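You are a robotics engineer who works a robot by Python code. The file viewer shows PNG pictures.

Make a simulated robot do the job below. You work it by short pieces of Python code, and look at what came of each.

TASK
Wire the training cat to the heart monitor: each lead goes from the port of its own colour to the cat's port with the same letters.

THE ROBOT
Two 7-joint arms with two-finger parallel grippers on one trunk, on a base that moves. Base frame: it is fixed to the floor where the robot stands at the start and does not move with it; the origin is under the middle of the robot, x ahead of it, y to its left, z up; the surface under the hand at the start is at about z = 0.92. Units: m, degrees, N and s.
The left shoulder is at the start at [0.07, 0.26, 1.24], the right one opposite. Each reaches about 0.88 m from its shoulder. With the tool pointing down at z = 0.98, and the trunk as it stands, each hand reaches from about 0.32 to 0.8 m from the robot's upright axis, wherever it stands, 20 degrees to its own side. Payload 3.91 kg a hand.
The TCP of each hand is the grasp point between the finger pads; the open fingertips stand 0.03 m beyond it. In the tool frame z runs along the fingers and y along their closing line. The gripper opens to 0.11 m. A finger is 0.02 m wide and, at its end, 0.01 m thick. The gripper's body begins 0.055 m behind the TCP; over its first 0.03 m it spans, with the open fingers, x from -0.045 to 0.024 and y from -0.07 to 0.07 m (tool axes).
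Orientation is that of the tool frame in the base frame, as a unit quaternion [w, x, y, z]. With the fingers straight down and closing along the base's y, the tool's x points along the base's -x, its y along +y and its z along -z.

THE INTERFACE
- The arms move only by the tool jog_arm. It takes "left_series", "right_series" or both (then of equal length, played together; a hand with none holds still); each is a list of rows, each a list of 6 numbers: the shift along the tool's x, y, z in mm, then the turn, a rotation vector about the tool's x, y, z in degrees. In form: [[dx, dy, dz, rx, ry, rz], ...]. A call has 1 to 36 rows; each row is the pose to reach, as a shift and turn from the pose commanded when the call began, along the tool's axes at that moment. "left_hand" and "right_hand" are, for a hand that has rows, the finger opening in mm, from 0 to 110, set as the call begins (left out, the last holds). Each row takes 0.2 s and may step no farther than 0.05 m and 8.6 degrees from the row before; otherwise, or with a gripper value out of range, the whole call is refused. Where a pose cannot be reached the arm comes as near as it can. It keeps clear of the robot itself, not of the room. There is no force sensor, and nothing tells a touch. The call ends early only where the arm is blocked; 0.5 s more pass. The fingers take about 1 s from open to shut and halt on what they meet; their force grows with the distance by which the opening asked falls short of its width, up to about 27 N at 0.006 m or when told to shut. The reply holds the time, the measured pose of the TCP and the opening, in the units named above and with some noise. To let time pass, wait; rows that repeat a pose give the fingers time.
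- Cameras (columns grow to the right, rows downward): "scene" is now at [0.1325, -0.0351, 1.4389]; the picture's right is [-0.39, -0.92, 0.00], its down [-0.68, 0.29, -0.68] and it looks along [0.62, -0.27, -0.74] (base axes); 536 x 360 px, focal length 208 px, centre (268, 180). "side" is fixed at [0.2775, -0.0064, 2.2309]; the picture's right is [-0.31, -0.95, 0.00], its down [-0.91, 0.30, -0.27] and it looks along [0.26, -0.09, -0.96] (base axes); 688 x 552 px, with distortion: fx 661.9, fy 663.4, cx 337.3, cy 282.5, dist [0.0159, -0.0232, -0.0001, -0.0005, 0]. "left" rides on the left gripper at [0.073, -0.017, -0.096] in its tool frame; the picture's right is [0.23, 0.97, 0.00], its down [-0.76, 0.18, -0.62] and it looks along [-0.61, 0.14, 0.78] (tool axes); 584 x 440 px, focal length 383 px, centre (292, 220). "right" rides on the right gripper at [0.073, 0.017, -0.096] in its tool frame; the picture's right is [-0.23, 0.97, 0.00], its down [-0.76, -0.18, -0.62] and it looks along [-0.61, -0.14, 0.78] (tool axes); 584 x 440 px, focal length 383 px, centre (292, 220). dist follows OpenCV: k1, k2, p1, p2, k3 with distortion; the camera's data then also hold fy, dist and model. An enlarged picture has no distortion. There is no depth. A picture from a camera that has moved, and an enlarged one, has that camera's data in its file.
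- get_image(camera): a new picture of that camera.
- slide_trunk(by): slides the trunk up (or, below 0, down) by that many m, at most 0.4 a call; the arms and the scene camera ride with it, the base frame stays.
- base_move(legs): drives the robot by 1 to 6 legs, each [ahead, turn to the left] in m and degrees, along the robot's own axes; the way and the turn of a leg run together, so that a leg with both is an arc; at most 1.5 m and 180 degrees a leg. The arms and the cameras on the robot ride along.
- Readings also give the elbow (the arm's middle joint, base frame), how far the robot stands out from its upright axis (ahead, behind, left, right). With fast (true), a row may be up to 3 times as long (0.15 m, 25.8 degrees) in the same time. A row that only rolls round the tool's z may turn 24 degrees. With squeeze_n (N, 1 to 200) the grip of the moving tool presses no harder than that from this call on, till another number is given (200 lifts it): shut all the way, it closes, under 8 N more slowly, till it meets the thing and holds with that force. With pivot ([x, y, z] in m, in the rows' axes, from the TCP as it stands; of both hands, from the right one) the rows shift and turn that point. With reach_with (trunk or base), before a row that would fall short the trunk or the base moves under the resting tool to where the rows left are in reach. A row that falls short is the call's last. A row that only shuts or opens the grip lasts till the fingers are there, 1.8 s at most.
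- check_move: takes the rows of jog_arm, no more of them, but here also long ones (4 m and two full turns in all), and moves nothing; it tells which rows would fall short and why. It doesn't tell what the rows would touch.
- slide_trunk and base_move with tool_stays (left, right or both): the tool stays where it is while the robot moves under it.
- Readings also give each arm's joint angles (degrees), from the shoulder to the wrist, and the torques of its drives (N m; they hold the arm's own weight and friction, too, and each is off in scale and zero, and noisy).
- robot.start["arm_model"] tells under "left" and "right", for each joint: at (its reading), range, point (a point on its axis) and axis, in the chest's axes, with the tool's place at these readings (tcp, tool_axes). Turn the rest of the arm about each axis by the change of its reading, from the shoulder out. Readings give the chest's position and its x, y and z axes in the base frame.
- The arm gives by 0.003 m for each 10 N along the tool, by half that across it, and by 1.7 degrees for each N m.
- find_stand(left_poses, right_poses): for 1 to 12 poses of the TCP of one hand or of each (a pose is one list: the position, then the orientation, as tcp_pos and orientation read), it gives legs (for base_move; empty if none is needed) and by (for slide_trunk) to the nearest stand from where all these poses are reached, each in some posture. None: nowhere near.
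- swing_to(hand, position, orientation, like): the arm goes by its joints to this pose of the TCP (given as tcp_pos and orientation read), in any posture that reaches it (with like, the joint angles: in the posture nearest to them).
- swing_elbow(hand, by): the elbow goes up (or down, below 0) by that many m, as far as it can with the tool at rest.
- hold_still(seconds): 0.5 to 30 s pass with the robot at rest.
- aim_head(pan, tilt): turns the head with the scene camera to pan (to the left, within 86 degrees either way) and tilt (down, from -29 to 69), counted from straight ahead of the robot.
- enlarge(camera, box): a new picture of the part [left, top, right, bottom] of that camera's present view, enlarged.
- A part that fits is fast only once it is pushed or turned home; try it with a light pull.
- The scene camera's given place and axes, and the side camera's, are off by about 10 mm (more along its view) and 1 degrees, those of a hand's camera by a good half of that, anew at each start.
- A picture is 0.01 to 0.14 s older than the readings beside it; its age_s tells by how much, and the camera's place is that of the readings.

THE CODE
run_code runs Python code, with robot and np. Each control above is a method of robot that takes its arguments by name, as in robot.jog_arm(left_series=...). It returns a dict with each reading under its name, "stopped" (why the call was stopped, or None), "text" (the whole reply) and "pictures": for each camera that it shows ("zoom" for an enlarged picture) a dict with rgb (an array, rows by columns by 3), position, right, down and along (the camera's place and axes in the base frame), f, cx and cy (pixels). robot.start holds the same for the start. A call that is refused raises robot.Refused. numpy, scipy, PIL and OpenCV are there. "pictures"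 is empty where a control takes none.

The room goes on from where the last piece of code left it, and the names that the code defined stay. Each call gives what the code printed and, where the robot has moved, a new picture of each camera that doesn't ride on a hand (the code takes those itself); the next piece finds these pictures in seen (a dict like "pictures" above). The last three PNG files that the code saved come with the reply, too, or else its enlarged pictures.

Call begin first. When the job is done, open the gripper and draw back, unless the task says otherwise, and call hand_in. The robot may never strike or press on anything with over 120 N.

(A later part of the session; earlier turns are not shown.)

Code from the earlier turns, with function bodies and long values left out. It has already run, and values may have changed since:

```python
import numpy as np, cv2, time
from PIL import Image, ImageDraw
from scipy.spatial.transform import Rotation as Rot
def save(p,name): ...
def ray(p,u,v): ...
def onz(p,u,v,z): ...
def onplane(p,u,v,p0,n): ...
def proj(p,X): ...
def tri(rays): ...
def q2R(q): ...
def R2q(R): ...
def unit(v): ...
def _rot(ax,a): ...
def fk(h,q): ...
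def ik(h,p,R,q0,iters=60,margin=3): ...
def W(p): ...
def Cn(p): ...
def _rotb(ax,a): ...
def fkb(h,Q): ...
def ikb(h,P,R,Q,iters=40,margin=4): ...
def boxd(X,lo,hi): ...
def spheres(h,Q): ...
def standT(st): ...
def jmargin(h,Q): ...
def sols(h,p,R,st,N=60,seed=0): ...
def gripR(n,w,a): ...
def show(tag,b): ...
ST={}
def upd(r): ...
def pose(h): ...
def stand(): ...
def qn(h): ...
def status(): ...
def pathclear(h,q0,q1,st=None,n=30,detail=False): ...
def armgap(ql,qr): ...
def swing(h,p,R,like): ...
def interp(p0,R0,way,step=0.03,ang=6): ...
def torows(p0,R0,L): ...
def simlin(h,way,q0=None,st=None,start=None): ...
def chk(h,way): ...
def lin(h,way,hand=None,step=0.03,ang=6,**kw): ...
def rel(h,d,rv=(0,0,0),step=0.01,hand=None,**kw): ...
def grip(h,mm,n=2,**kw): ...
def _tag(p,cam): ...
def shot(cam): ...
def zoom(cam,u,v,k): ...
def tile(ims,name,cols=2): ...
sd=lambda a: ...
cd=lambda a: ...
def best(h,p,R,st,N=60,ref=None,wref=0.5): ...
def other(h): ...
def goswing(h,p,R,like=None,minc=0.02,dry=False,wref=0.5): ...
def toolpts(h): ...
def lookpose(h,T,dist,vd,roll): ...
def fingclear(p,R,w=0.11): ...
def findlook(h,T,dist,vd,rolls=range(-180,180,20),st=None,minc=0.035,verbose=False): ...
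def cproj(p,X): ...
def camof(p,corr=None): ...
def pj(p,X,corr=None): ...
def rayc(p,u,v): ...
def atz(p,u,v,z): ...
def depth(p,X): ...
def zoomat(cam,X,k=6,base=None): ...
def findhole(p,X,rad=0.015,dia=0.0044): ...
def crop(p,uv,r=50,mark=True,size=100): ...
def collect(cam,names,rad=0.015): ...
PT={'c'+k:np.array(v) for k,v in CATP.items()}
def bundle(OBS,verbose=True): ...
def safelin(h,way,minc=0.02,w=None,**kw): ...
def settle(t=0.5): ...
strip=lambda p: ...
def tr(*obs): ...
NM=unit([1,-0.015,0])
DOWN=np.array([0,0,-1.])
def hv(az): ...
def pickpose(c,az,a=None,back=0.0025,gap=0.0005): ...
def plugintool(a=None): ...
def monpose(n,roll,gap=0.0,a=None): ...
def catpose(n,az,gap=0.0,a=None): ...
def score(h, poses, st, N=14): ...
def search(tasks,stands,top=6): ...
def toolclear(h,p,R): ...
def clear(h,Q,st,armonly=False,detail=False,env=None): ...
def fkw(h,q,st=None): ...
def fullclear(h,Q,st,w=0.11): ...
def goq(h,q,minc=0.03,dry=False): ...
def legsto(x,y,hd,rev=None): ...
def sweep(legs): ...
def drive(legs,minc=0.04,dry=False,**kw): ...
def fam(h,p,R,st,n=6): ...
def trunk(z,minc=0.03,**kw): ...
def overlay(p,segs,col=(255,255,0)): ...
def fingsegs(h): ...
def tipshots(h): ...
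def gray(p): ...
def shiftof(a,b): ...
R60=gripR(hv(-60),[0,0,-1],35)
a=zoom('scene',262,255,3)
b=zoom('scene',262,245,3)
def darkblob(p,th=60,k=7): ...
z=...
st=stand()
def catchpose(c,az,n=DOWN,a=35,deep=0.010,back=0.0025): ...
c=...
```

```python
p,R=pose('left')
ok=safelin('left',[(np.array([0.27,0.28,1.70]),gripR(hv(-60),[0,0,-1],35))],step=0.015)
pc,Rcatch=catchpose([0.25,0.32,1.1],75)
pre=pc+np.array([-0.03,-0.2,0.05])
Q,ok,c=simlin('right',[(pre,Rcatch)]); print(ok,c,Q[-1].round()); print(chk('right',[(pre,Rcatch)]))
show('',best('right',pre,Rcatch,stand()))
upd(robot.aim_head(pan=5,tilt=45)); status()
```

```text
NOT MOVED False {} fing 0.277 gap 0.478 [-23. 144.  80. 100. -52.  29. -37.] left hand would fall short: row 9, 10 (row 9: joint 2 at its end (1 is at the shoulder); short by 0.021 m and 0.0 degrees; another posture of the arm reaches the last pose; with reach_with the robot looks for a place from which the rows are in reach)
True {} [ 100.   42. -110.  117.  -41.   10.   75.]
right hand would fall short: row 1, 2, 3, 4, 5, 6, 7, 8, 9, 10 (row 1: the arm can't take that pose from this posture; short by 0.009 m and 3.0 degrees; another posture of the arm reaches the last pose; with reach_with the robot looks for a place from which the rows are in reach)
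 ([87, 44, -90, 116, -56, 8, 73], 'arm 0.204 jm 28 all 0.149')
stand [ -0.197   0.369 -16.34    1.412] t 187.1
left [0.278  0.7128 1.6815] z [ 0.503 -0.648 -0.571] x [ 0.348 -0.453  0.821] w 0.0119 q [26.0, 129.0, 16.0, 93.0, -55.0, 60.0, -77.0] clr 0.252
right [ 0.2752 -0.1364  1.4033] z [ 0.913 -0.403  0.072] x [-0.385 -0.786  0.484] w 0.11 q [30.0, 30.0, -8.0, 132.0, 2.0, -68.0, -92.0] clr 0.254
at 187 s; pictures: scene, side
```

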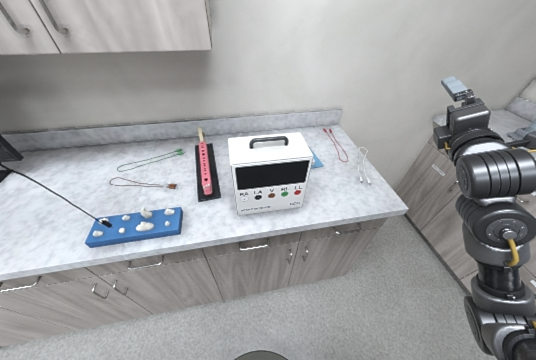

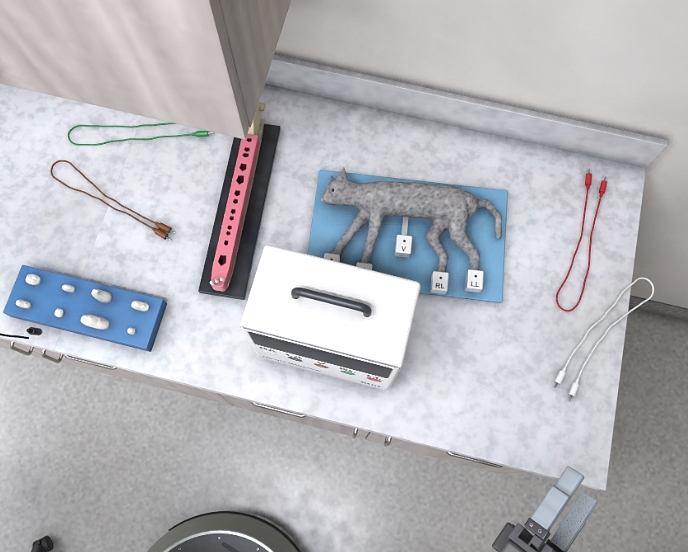

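```python
Rh=gripR(hv(-55),[0,0,-1],0)
ok=safelin('left',[(np.array([0.27,0.62,1.69]),gripR(hv(-55),[0,0,-1],15)),(np.array([0.28,0.33,1.70]),Rh)],step=0.015)
pre=np.array([0.2,0.0,1.22])
goswing('right',pre,Rcatch,minc=0.05)
status()
```

```text
right ([99, 56, -97, 112, -58, 24, 63], 'arm 0.275 jm 26 all 0.214')
 path {} gap 0.308
stand [ -0.197   0.368 -16.34    1.41 ] t 199.8
left [0.2807 0.3277 1.6985] z [ 0.574 -0.819 -0.001] x [-0.    -0.001  1.   ] w 0.0119 q [-12.0, 142.0, 57.0, 123.0, -20.0, -17.0, -26.0] clr 0.170
right [0.1997 0.0001 1.2201] z [ 0.15   0.554 -0.819] x [-0.215 -0.79  -0.574] w 0.11 q [96.0, 56.0, -93.0, 112.0, -60.0, 23.0, 62.0] clr 0.214
at 200 s; pictures: scene, side
```

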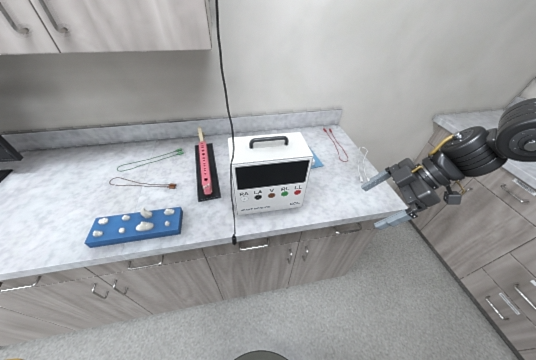

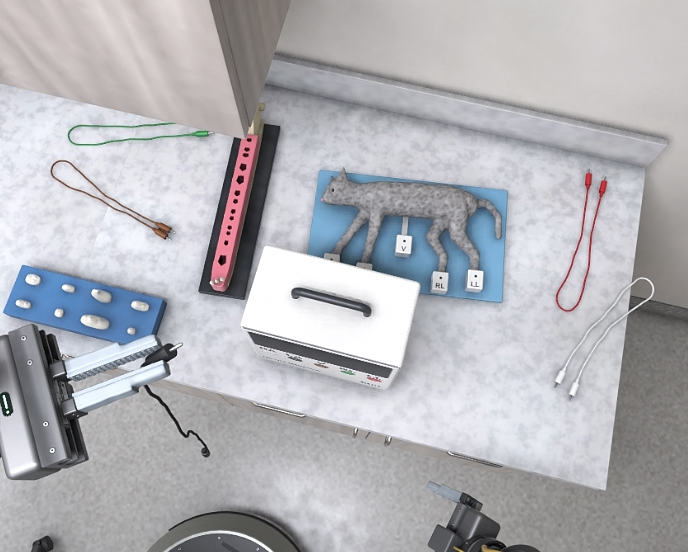

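```python
settle(15)
sc=shot('scene'); sx=shot('side')
a=zoom('scene',234,238,6); b=zoom('side',205,448,6); tile([a,b['rgb'][94:454]],'a.png')
```

```text
at 219 s; pictures: scene, side, a.png
```

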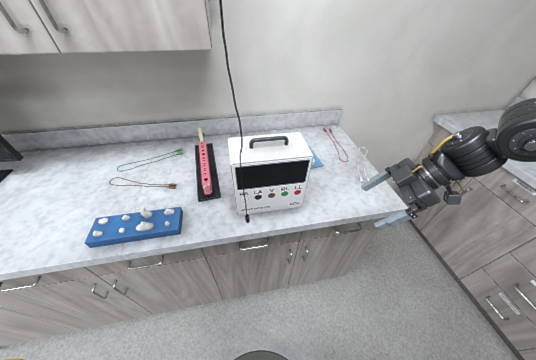

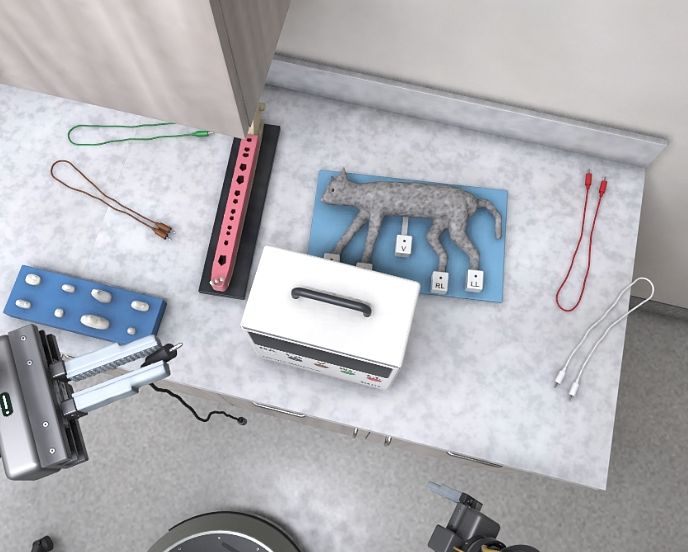

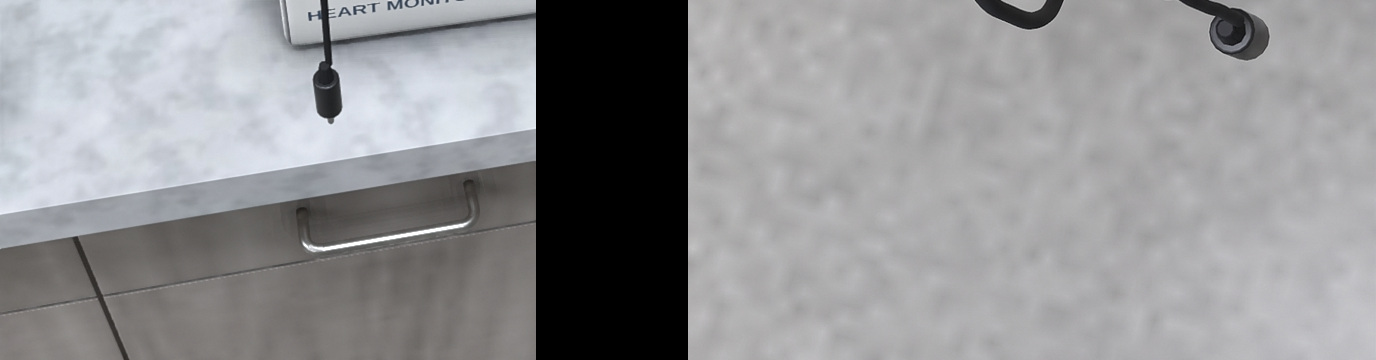

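```python
def track(cam,uv,k=3,n=5,th=70,op=9):
    out=[]
    for i in range(n):
        z=zoom(cam,*uv,k); c=darkblob(z,th,op); out.append((ST['time'],None if c is None else c.round().tolist())); settle(0.5)
    print(out); return z
z=track('side',(235,440),6,6,op=21); settle(30); z=track('side',(235,440),6,6,op=21)
a=zoom('scene',242,228,6); tile([a,z['rgb'][94:454]],'a.png'); b=z
```

```text
[(217.7, None), (221.2, None), (221.7, [305.0, 192.0]), (222.2, None), (222.7, [305.0, 192.0]), (223.2, None)]
[(253.8, None), (254.3, [306.0, 189.0]), (254.8, None), (255.3, [305.0, 192.0]), (255.8, [307.0, 186.0]), (256.3, None)]
at 257 s; pictures: scene, side, a.png
```

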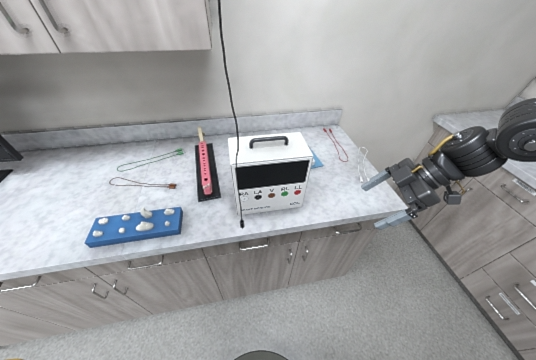

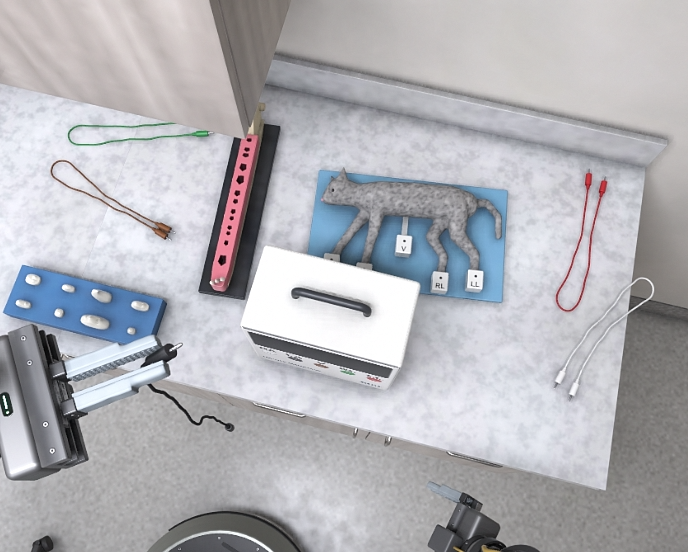

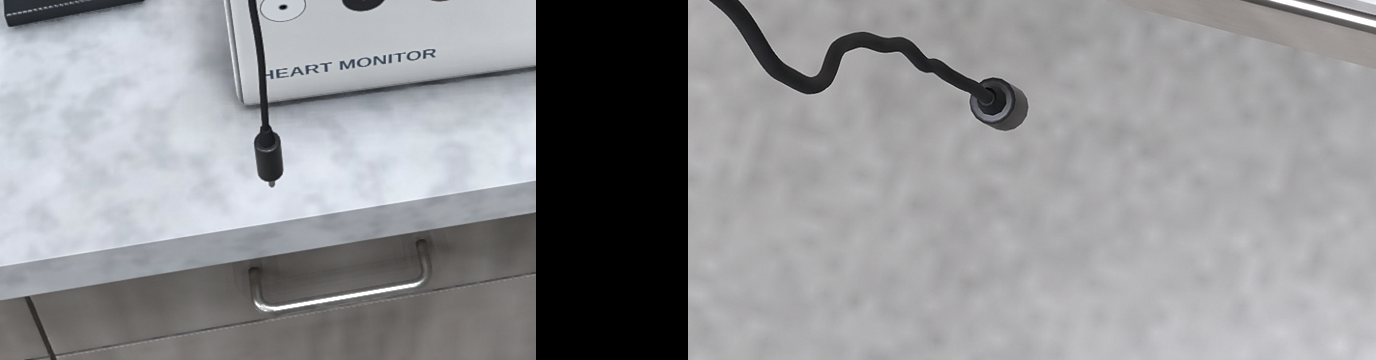

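```python
cB,e=tr((a,(269,157)),(b,(313,199))); print(cB,e,tr((a,(265,128)),(b,(300,191))))
pc,Rcatch=catchpose(cB,75)
safelin('right',[(pc-0.05*hv(75),Rcatch)],hand=60); settle(); status()
a=zoomat('right',cB,3); b=zoomat('scene',cB,6); tile([a,b],'a.png')
```

```text
[0.2782 0.3367 1.094 ] [0.0007 0.0007] (array([0.2787, 0.3369, 1.1179]), array([0.0007, 0.0007]))
stand [ -0.197   0.368 -16.34    1.411] t 260.1
left [0.2799 0.3278 1.6978] z [ 0.577 -0.817  0.   ] x [0. 0. 1.] w 0.0119 q [-12.0, 142.0, 57.0, 123.0, -20.0, -17.0, -26.0] clr 0.170
right [0.2619 0.2761 1.1154] z [ 0.147  0.555 -0.819] x [-0.211 -0.791 -0.574] w 0.0605 q [82.0, 18.0, -95.0, 104.0, -50.0, -4.0, 81.0] clr 0.097
at 260 s; pictures: scene, side, a.png
```

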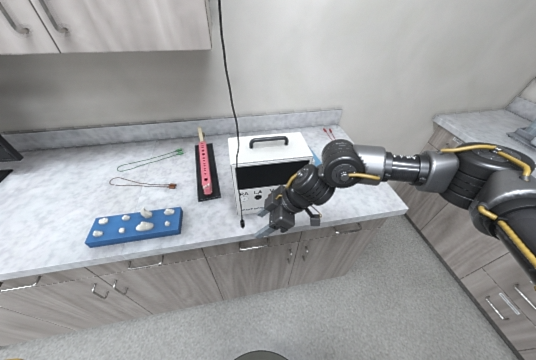

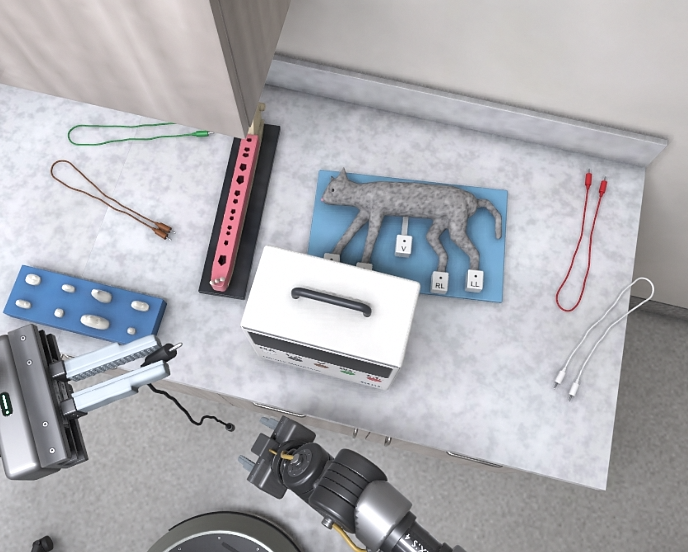

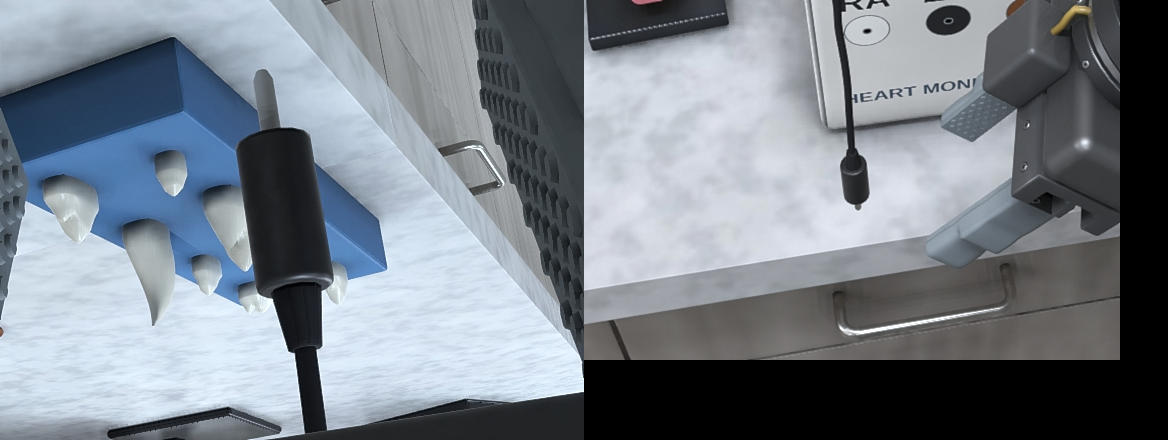

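```python
T,e1=tr((a,(262,70)),(b,(274,209))); Bt,e2=tr((a,(305,349)),(b,(268,150))); n=unit(T-Bt); print(T,Bt,e1,e2,n,np.linalg.norm(T-Bt))
cB=T-0.0258*n
pc,Rcatch=catchpose(cB,75,n=n)
lin('right',[(pc-0.02*hv(75),Rcatch),(pc,Rcatch)],hand=34,step=0.01); settle(); print(pose('right')[0]-pc)
a=zoomat('right',cB,3); b=zoomat('scene',cB,6); tile([overlay(a,fingsegs('right')),b],'a.png')
```

```text
[0.279  0.3351 1.0666] [0.2793 0.3347 1.1171] [0.0002 0.0002] [0.0005 0.0005] [-0.006   0.0093 -0.9999] 0.05052459279411362
[ 0.0003 -0.002  -0.0003]
at 262 s; pictures: scene, side, a.png
```

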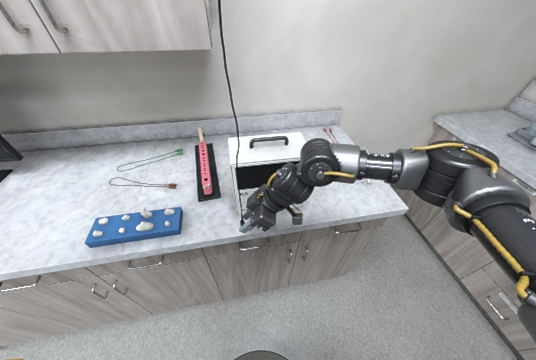

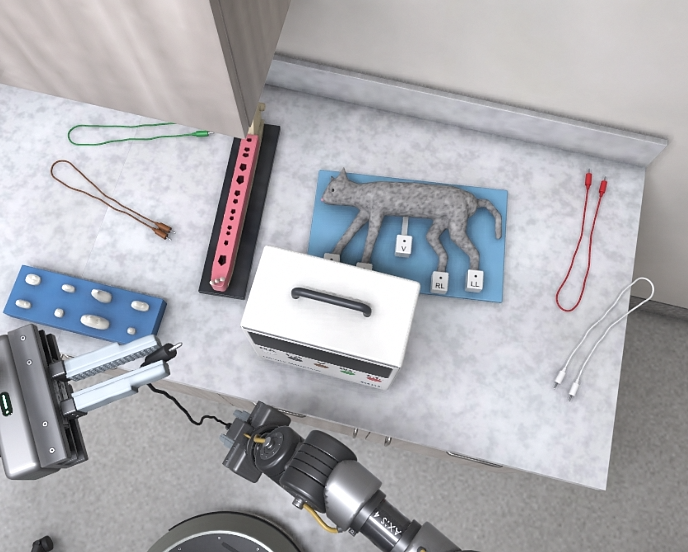

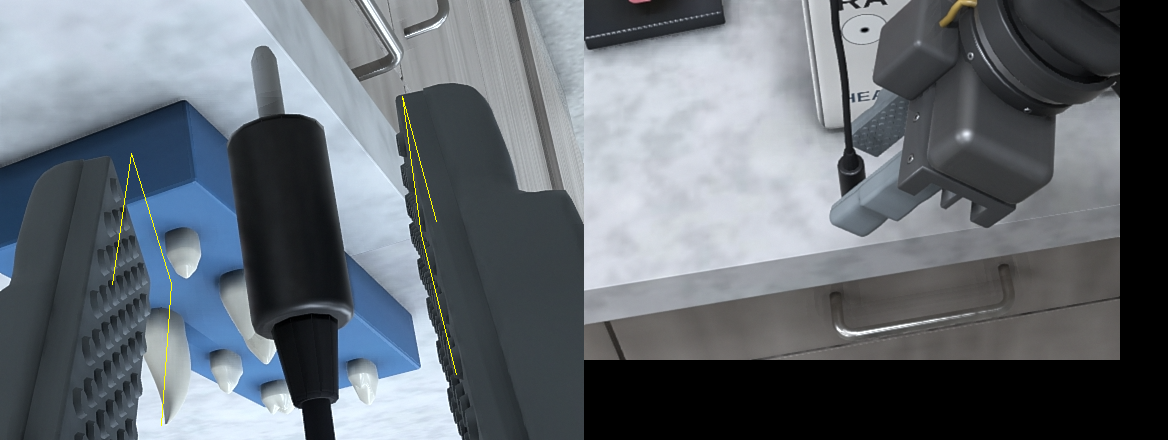

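```python
rel('right',0.002*hv(75)); grip('right',0,n=3); print(ST['right_gripper_width'])
a=zoomat('right',cB,3); b=zoomat('scene',cB,6); tile([a,b],'a.png')
Rl=gripR(hv(-55),[0,0,-1],35)
way=[(np.array([0.28,0.45,1.60]),gripR(hv(-55),[0,0,-1],10)),(np.array([0.3,0.56,1.35]),Rl)]
safelin('left',way); status()
```

```text
0.0115
stand [ -0.198   0.371 -16.332   1.414] t 267.6
left [0.301  0.5613 1.3489] z [ 0.472 -0.67  -0.573] x [ 0.332 -0.467  0.819] w 0.0119 q [7.0, 105.0, 3.0, 143.0, -32.0, -2.0, -67.0] clr 0.266
right [0.2752 0.3212 1.1133] z [ 0.139  0.557 -0.819] x [-0.216 -0.79  -0.574] w 0.0115 q [82.0, 10.0, -95.0, 98.0, -50.0, -4.0, 82.0] clr 0.084
at 268 s; pictures: scene, side, a.png
```

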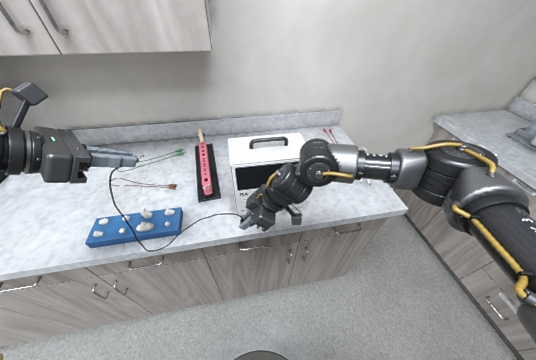

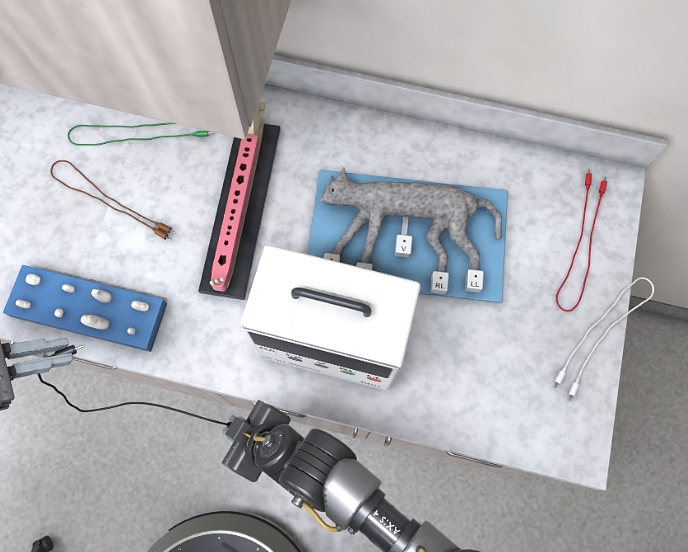

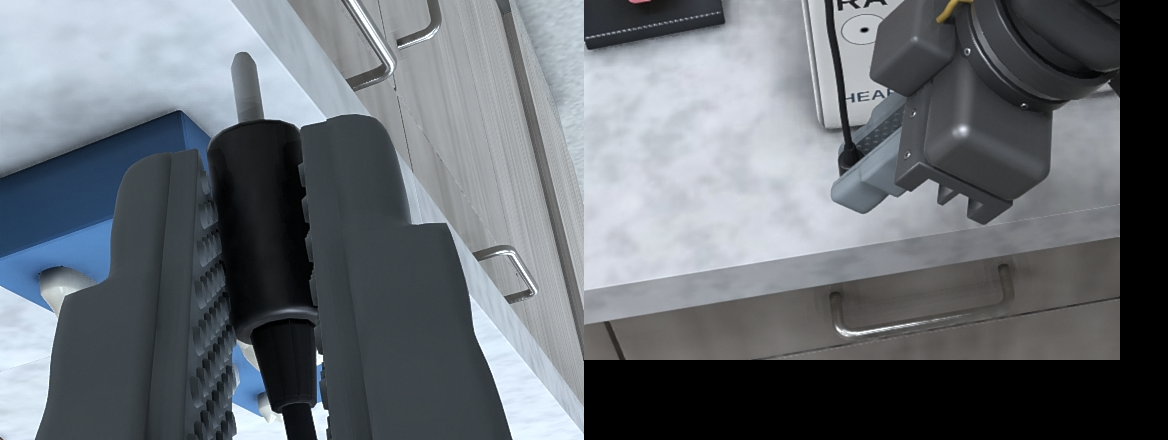

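```python
def heldcatch(a=35,deep=0.010,back=0.0025):
    u=np.array([sd(a),0,cd(a)]); c=np.array([-0.01,0,0.03])+back*u+deep*np.array([cd(a),0,-sd(a)]); return c+0.0258*u,u
HELD={'right':heldcatch(),'left':heldcatch(deep=0.0065)}
def inspose(h,name,lean,gap):
    tip,u=HELD[h]; n=NM if name[0]=='m' else DOWN
    w=np.array([0,sd(lean),-cd(lean)]) if name[0]=='m' else hv(lean)
    R0=gripR(n,w,35); u0=np.array([sd(35),0,cd(35)])
    ax=np.cross(u,u0); R=R0@Rot.from_rotvec(unit(ax)*np.arcsin(np.linalg.norm(ax)) if np.linalg.norm(ax)>1e-6 else [0,0,0]).as_matrix()
    return PT[name]-n*gap-R@tip,R
safelin('left',[(np.array([0.38,0.54,1.28]),Rl)])
p1,R1=inspose('right','mLA',70,0.08); p2,R2=inspose('right','mLA',70,0.012)
safelin('right',[(p1+[-0.02,0,0.02],R1),(p1,R1),(p2,R2)],minc=0.015,step=0.02); settle(); status()
def views(h,name,cams,k=None,name_='a.png',at=None,size=(400,360)):
    V={}
    for c in cams:
        V[c]=zoomat(c,PT[name] if at is None else at,(k or {}).get(c,3 if c==h else 6))
    return V
upd(robot.aim_head(pan=5,tilt=48))
V=views('right','mLA',['right','scene','side'],at=PT['mLA']-NM*0.02)
tile([V['right'],V['scene']],'a.png'); save(V['side'],'b.png')
```

```text
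OFF right 0.004 0.7 time: 275.4
left_tcp_pos: [0.6087, 0.2568, 1.2806]
left_orientation: [0.319, 0.642, -0.611, 0.334]
left_gripper_width: 0.0119
left_joint angles: [-31.0, 113.0, 16.7, 129.5, -11.1, -6.2, -79.3]
left_joint torques: [11.33, 12.42, 6.56, -2.13, 1.51, -0.03, -0.09]
left_elbow: [0.5957, 0.6896, 1.5301]
right_tcp_pos: [0.4444, 0.0166, 1.0277]
right_orientation: [-0.38, 0.618, -0.462, 0.51]
right_gripper_
stand [ -0.198   0.369 -16.34    1.412] t 276.1
left [0.38   0.5404 1.2807] z [ 0.467 -0.674 -0.573] x [ 0.328 -0.47   0.82 ] w 0.0119 q [-31.0, 113.0, 17.0, 130.0, -11.0, -6.0, -79.0] clr 0.221
right [0.3678 0.2495 1.0278] z [ 0.833  0.52  -0.19 ] x [ 0.553 -0.784  0.28 ] w 0.0116 q [60.0, 17.0, -118.0, 85.0, 37.0, -21.0, -40.0] clr 0.052
at 277 s; pictures: scene, side, a.png, b.png
```

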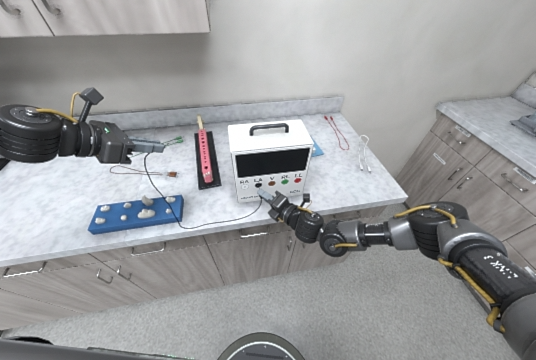

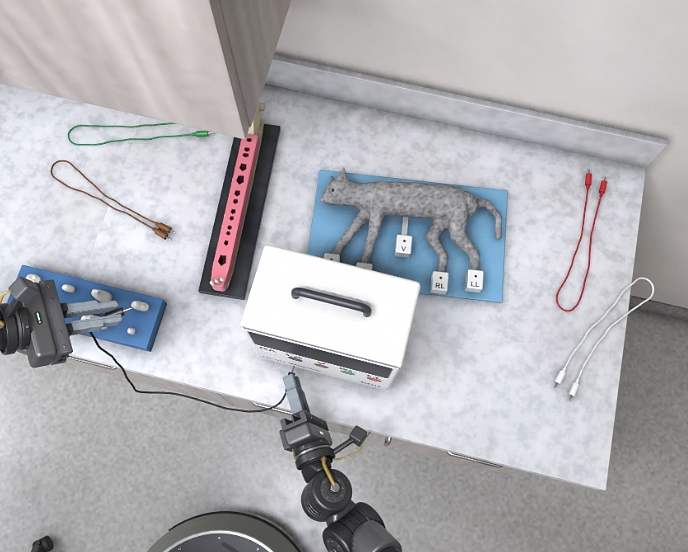

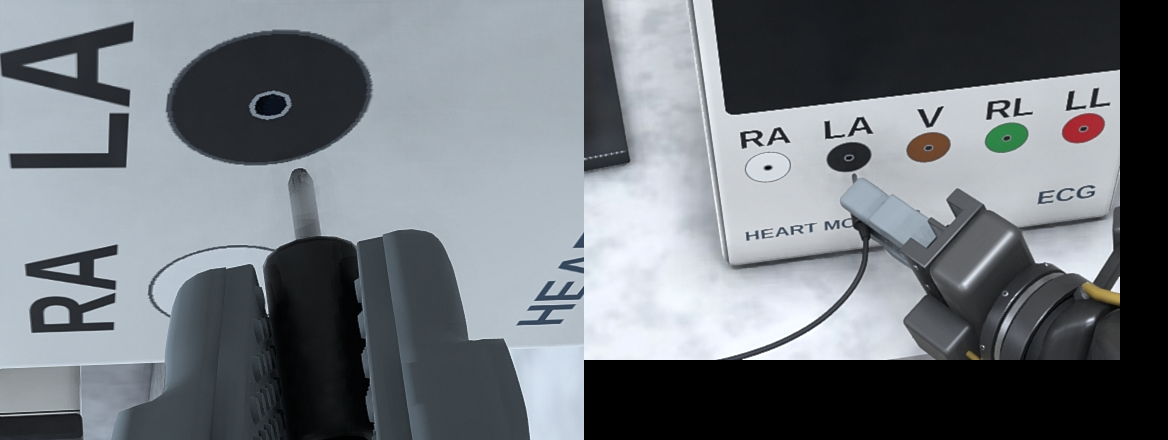

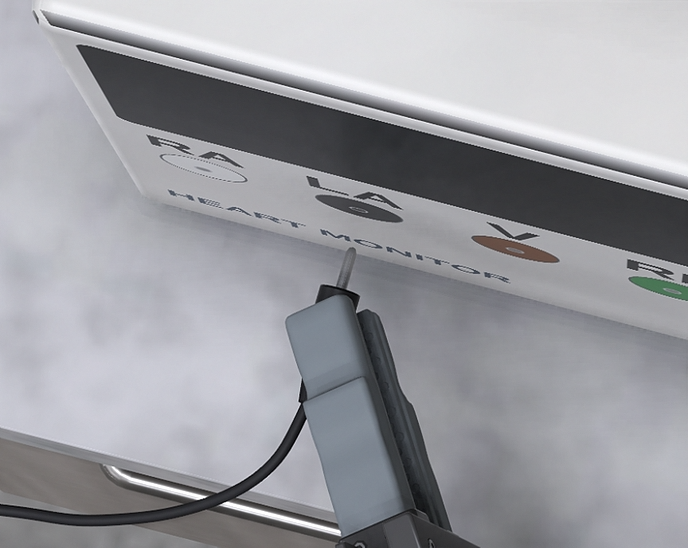

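```python
def relm(V,name,holes,pts):
    rays=[]
    for c,uv in pts.items():
        off=pj(V[c],PT[name])-np.array(holes[c],float); rays.append(rayc(V[c],*(np.array(uv,float)+off)))
    A=np.zeros((3,3)); b=np.zeros(3)
    for (o,d),c in zip(rays,pts):
        w=(V[c]['f']/depth(V[c],PT[name])); w=min(w,8000)**2/1e7; M=(np.eye(3)-np.outer(d,d))*w; A+=M; b+=M@o
    X=np.linalg.solve(A,b)
    return X-PT[name],[round(1000*float(np.linalg.norm(np.cross(X-o,d))),2) for o,d in rays]
H={'right':(270,105),'side':(359,209),'scene':(265,157)}
for c in V: print(c,findhole(V[c],PT['mLA'],0.006),pj(V[c],PT['mLA']))
dT,e=relm(V,'mLA',H,{'right':(299,169),'side':(352,248),'scene':(270,175)}); print(dT*1000,e)
dB,e=relm(V,'mLA',H,{'right':(309,249),'side':(338,293)}); print(dB*1000,e,unit(dT-dB))
# side-view direction with the boot end
o,d=rayc(V['side'],*(np.array([303,402.])+pj(V['side'],PT['mLA'])-H['side'])); X=o+d*((PT['mLA']+dT)[2]-o[2])/d[2]; print('boot',unit(PT['mLA']+dT-X),np.linalg.norm(PT['mLA']+dT-X))
p,R=pose('right'); print('model tip',(p+R@HELD['right'][0]-PT['mLA'])*1000,R@HELD['right'][1])
```

```text
right [270.5161 105.2014] [274.3083  95.3109]
scene None [263.2327 157.9908]
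side None [359.9424 209.676 ]
[-11.5466  -1.0975  -2.4337] [0.14, 0.52, 0.97]
[-24.5736  -1.3453  -2.0089] [0.46, 2.29] [ 0.9993  0.019  -0.0326]
boot [ 0.9984 -0.057   0.    ] 0.04993451588675802
model tip [-12.4975  -3.6327  -1.7517] [ 0.9997 -0.0241  0.005 ]
at 277 s; pictures: none, as the robot has not moved
```

```python
def axisview(name,cams,k=6,half=110,scale=None,ahead=0.008,holes=None):
    n=NM if name[0]=='m' else DOWN; V={}; ims=[]; H={}
    for c in cams:
        z=zoomat(c,PT[name]-n*ahead,k); V[c]=z; uv0=pj(z,PT[name]); f=findhole(z,PT[name],0.005)
        s=z['f']/depth(z,PT[name]); sc=max(1.0,min(4.0,11000/s)); z['sc']=sc; hw=190/sc
        cen=pj(z,PT[name]-n*ahead); x0,y0=int(round(cen[0]-hw)),int(round(cen[1]-hw)); z['o']=np.array([x0,y0]); w=int(round(2*hw)); z['sc']=380/w
        im=Image.fromarray(z['rgb'].astype(np.uint8)).crop((x0,y0,x0+w,y0+w)).resize((380,380),Image.BICUBIC); d=ImageDraw.Draw(im)
        hole=f if f is not None else uv0; H[c]=(hole-z['o'])*z['sc']
        for t in np.arange(0,0.0281,0.004):
            x,y=(pj(z,PT[name]-n*t)-uv0+hole-z['o'])*z['sc']; d.ellipse([x-1,y-1,x+1,y+1],fill=(255,0,255) if f is not None else (255,160,0))
        ims.append(np.array(im))
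    tile(ims,'a.png',3); print({c:(H[c].round(1).tolist()) for c in H})
    return V,H
def relv(VH,name,tips,holes={}):
    V,H=VH; cs=list(tips); un=lambda c,uv:np.array(uv,float)/V[c]['sc']+V[c]['o']
    d,e=relm(V,name,{c:un(c,holes.get(c,H[c])) for c in cs},{c:un(c,tips[c]) for c in cs})
    n=NM if name[0]=='m' else DOWN; lat=d-n*(d@n); print('gap %.1f lat'%(-1000*(d@n)),(lat*1000).round(2),e); return -(d@n),lat
rel('right',NM*0.007+[0,0.0011,0.0024],step=0.003); settle()
VH=axisview('mLA',['right','side','scene'])
```

```text
{'right': [176.3, 99.0], 'side': [212.7, 107.4], 'scene': [181.4, 151.0]}
at 279 s; pictures: scene, side, a.png
```

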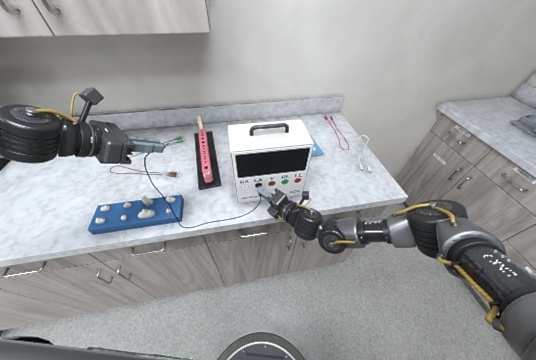

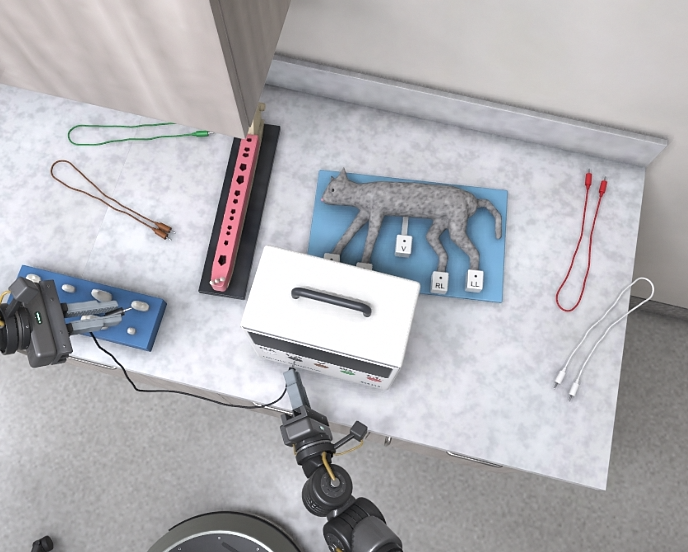

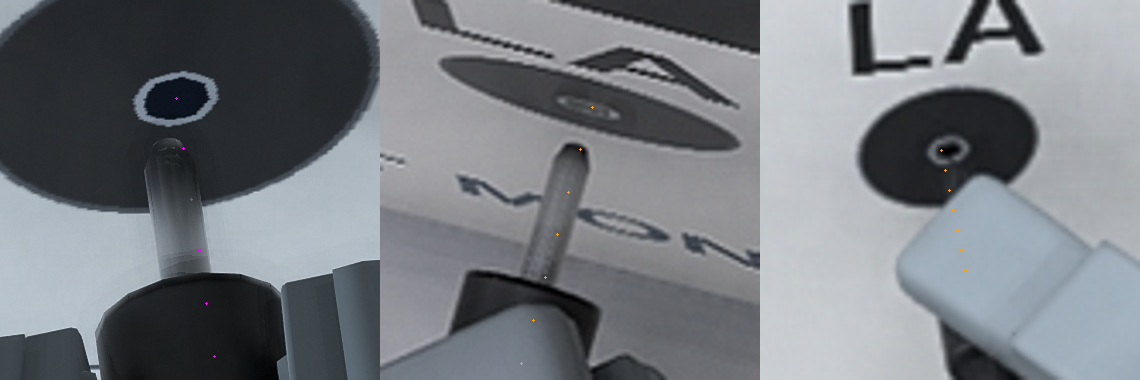

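```python
g,lat=relv(VH,'mLA',{'right':(169,141),'side':(196,144)},{'side':(208,107)})
rel('right',NM*0.0015-lat,step=0.003); settle()
VH=axisview('mLA',['right','side'])
```

```text
gap 3.5 lat [-0.   -0.09  0.97] [0.04, 0.24]
{'right': [155.7, 97.1], 'side': [212.7, 107.4]}
at 280 s; pictures: scene, side, a.png
```

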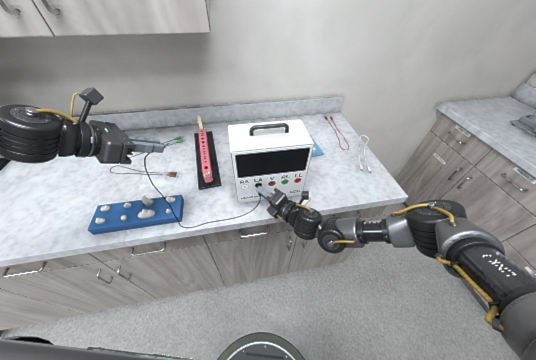

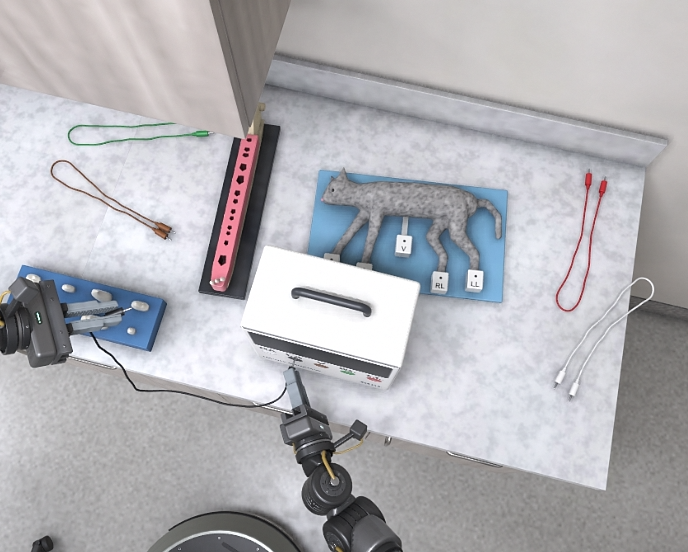

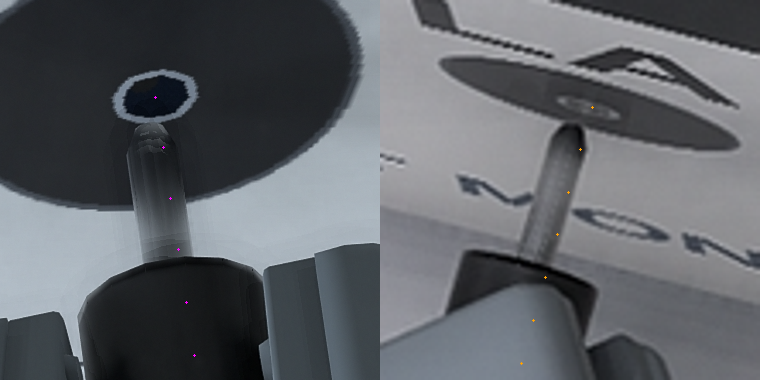

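```python
g,lat=relv(VH,'mLA',{'right':(151,125),'side':(194,125)},{'side':(208,107)})
rel('right',NM*0.0005-lat,step=0.003); settle()
VH=axisview('mLA',['right','side'])
```

```text
gap 1.8 lat [0.01 0.64 0.44] [0.03, 0.18]
{'right': [174.8, 88.5], 'side': [212.7, 107.4]}
at 281 s; pictures: scene, side, a.png
```

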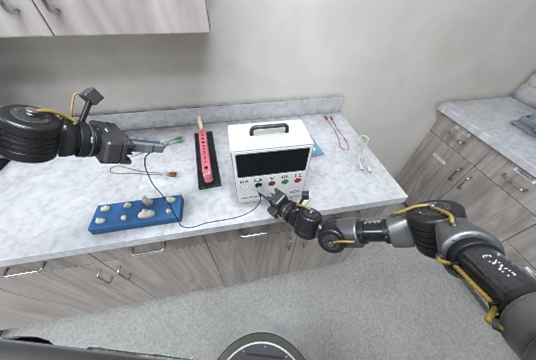

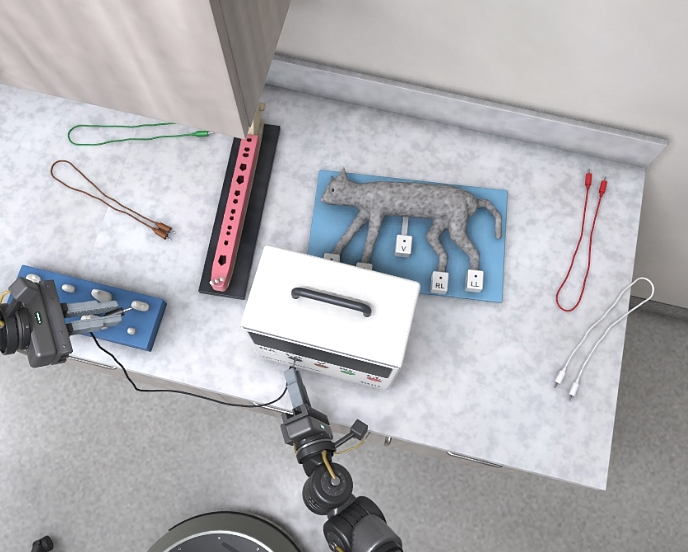

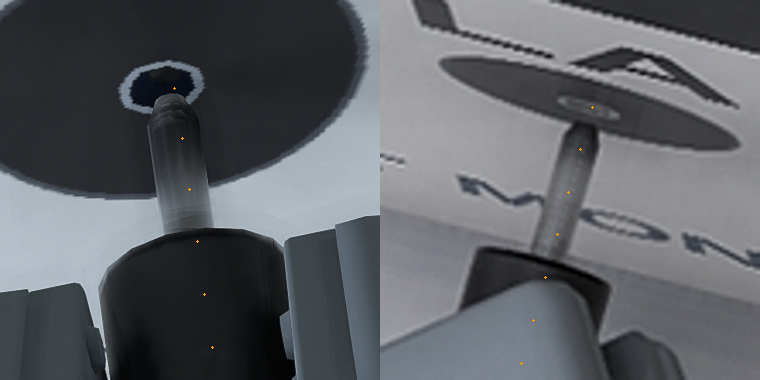

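```python
t0=np.array(ST['right_joint torques']); p0=pose('right')[0]
rel('right',NM*0.006+[0,0,0.0002],step=0.0015); settle()
print((pose('right')[0]-p0)*1000,np.array(ST['right_joint torques'])-t0)
VH=axisview('mLA',['right','side'])
```

```text
[ 5.2472  1.9817 -0.7   ] [ 1.12  1.42  0.68 -1.2   0.37 -0.54  0.01]
{'right': [175.2, 86.1], 'side': [212.7, 107.4]}
at 283 s; pictures: scene, side, a.png
```

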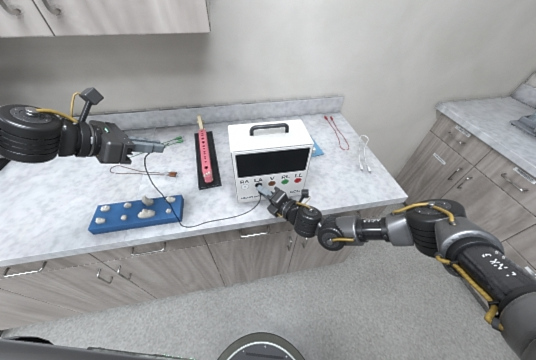

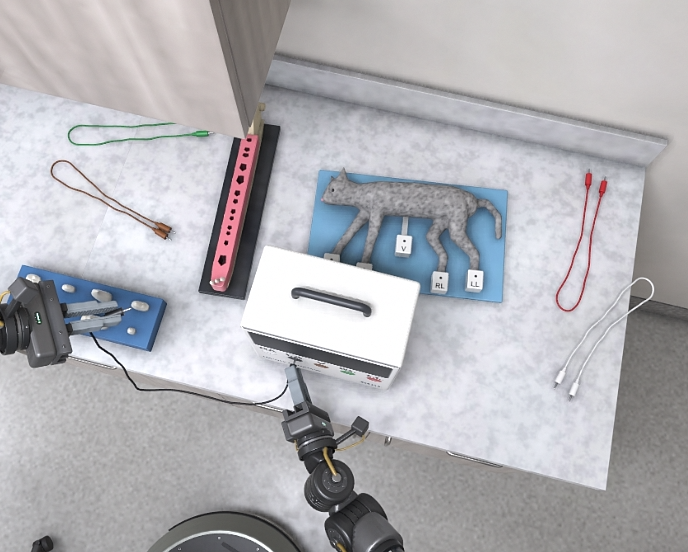

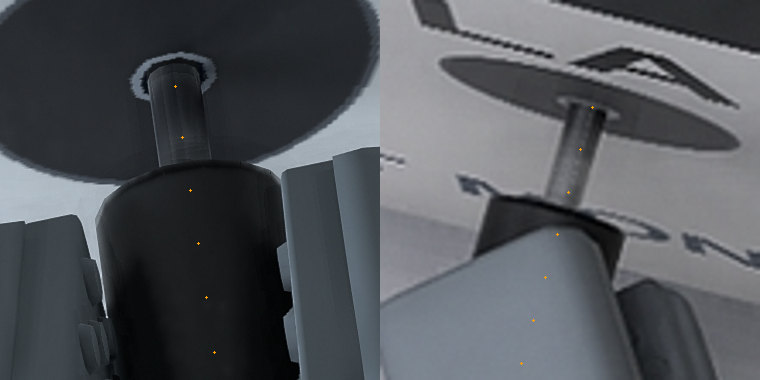

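```python
def force(h,t0):
    tp,tR,pts,axs=fk(h,qn(h)); J=np.cross(axs,tp+tR@[0,0,0.03]-pts); dt=np.array(ST[h+'_joint torques'])-t0
    w=np.array([1,1,1.5,1.5,3,3,3.]); F=np.linalg.lstsq(J*w[:,None],dt*w,rcond=None)[0]; return standT(stand())[0]@F
def push(h,n,steps,t0,p0):
    for s in steps:
        rel(h,n*s,step=0.0015); settle(); print('%.1f'%(s*1000),((pose(h)[0]-p0)*1000).round(1),'F',force(h,t0).round(1),ST[h+'_gripper_width'])
push('right',NM,[0.004,0.004],t0,p0)
VH=axisview('mLA',['right','side'])
```

```text
4.0 [ 7.6 -0.1  0.2] F [ 4.1  1.1 -0.4] 0.0111
4.0 [9.3 0.2 0.4] F [ 7.6 -0.2 -0.6] 0.0111
{'right': [174.9, 83.7], 'side': [212.7, 107.4]}
at 286 s; pictures: scene, side, a.png
```

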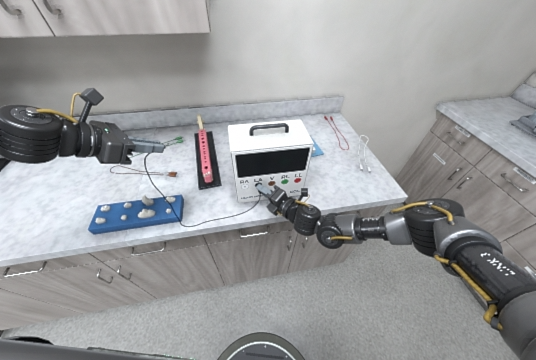

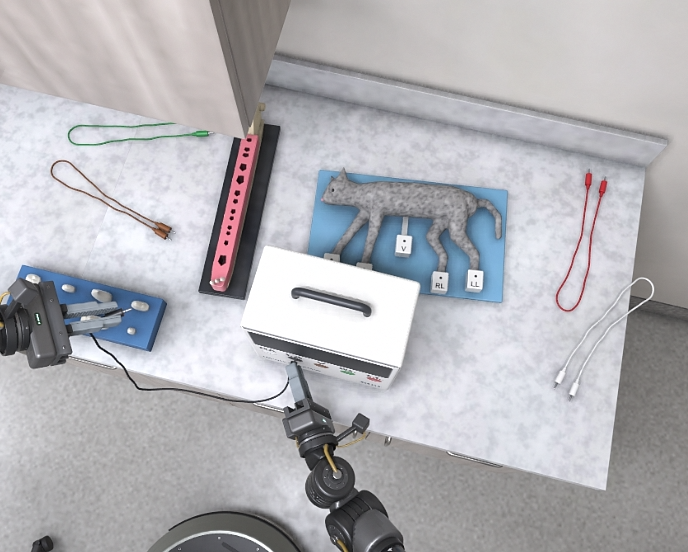

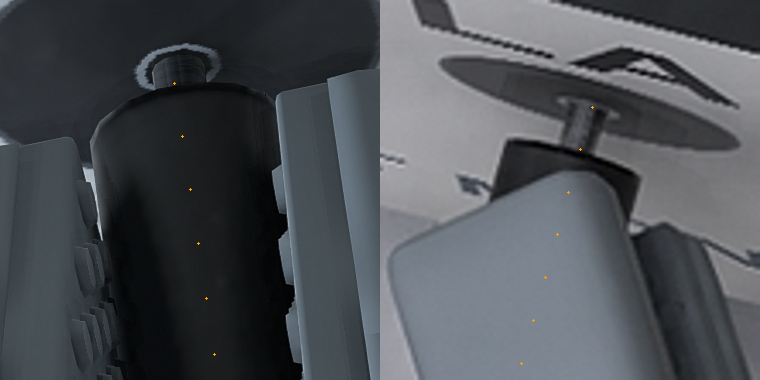

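```python
push('right',NM,[0.002,0.002,0.002],t0,p0)
VH=axisview('mLA',['right','side'],ahead=0.003)
```

```text
2.0 [10.   1.3 -1.1] F [10.6  1.6 -1.3] 0.0111
2.0 [13.9  1.2  1. ] F [ 8.8  1.  -1.2] 0.0111
2.0 [14.5  0.7  0.1] F [9.3 1.  0.6] 0.0111
{'right': [184.0, 150.1], 'side': [199.1, 158.7]}
at 290 s; pictures: scene, side, a.png
```

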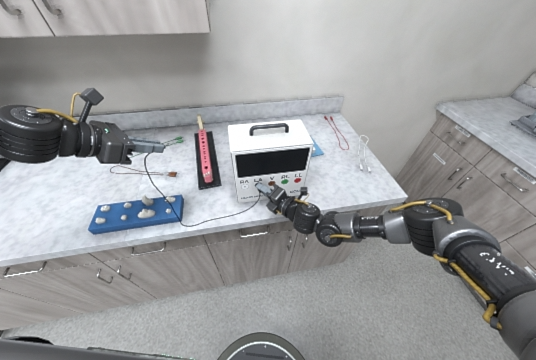

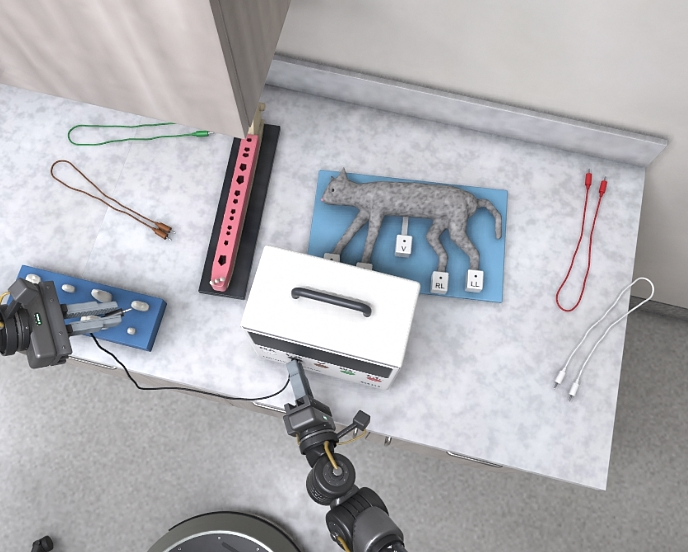

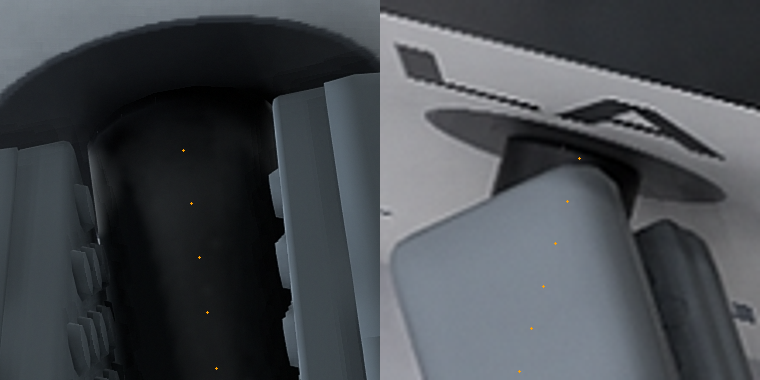

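```python
push('right',NM,[0.0015],t0,p0); A1=zoomat('side',PT['mLA'],6)
push('right',NM,[-0.006,-0.002,-0.002],t0,p0); A2=zoomat('side',PT['mLA'],6)
cr=lambda z,uv,r=45,s=360: crop(z,uv,r,False,s)
tile([cr(A1,pj(A1,PT['mLA'])),cr(A2,pj(A2,PT['mLA']))],'a.png')
```

```text
1.5 [14.6  0.6  0. ] F [11.6  1.4 -1. ] 0.0111
-6.0 [14.5  0.8 -0.1] F [ 0.  -1.2 -0.3] 0.0111
-2.0 [14.5  0.8 -0.1] F [-2.3 -1.5  0.2] 0.0111
-2.0 [14.4  1.  -0.1] F [-4.9 -0.7  0.3] 0.0111
at 295 s; pictures: scene, side, a.png
```

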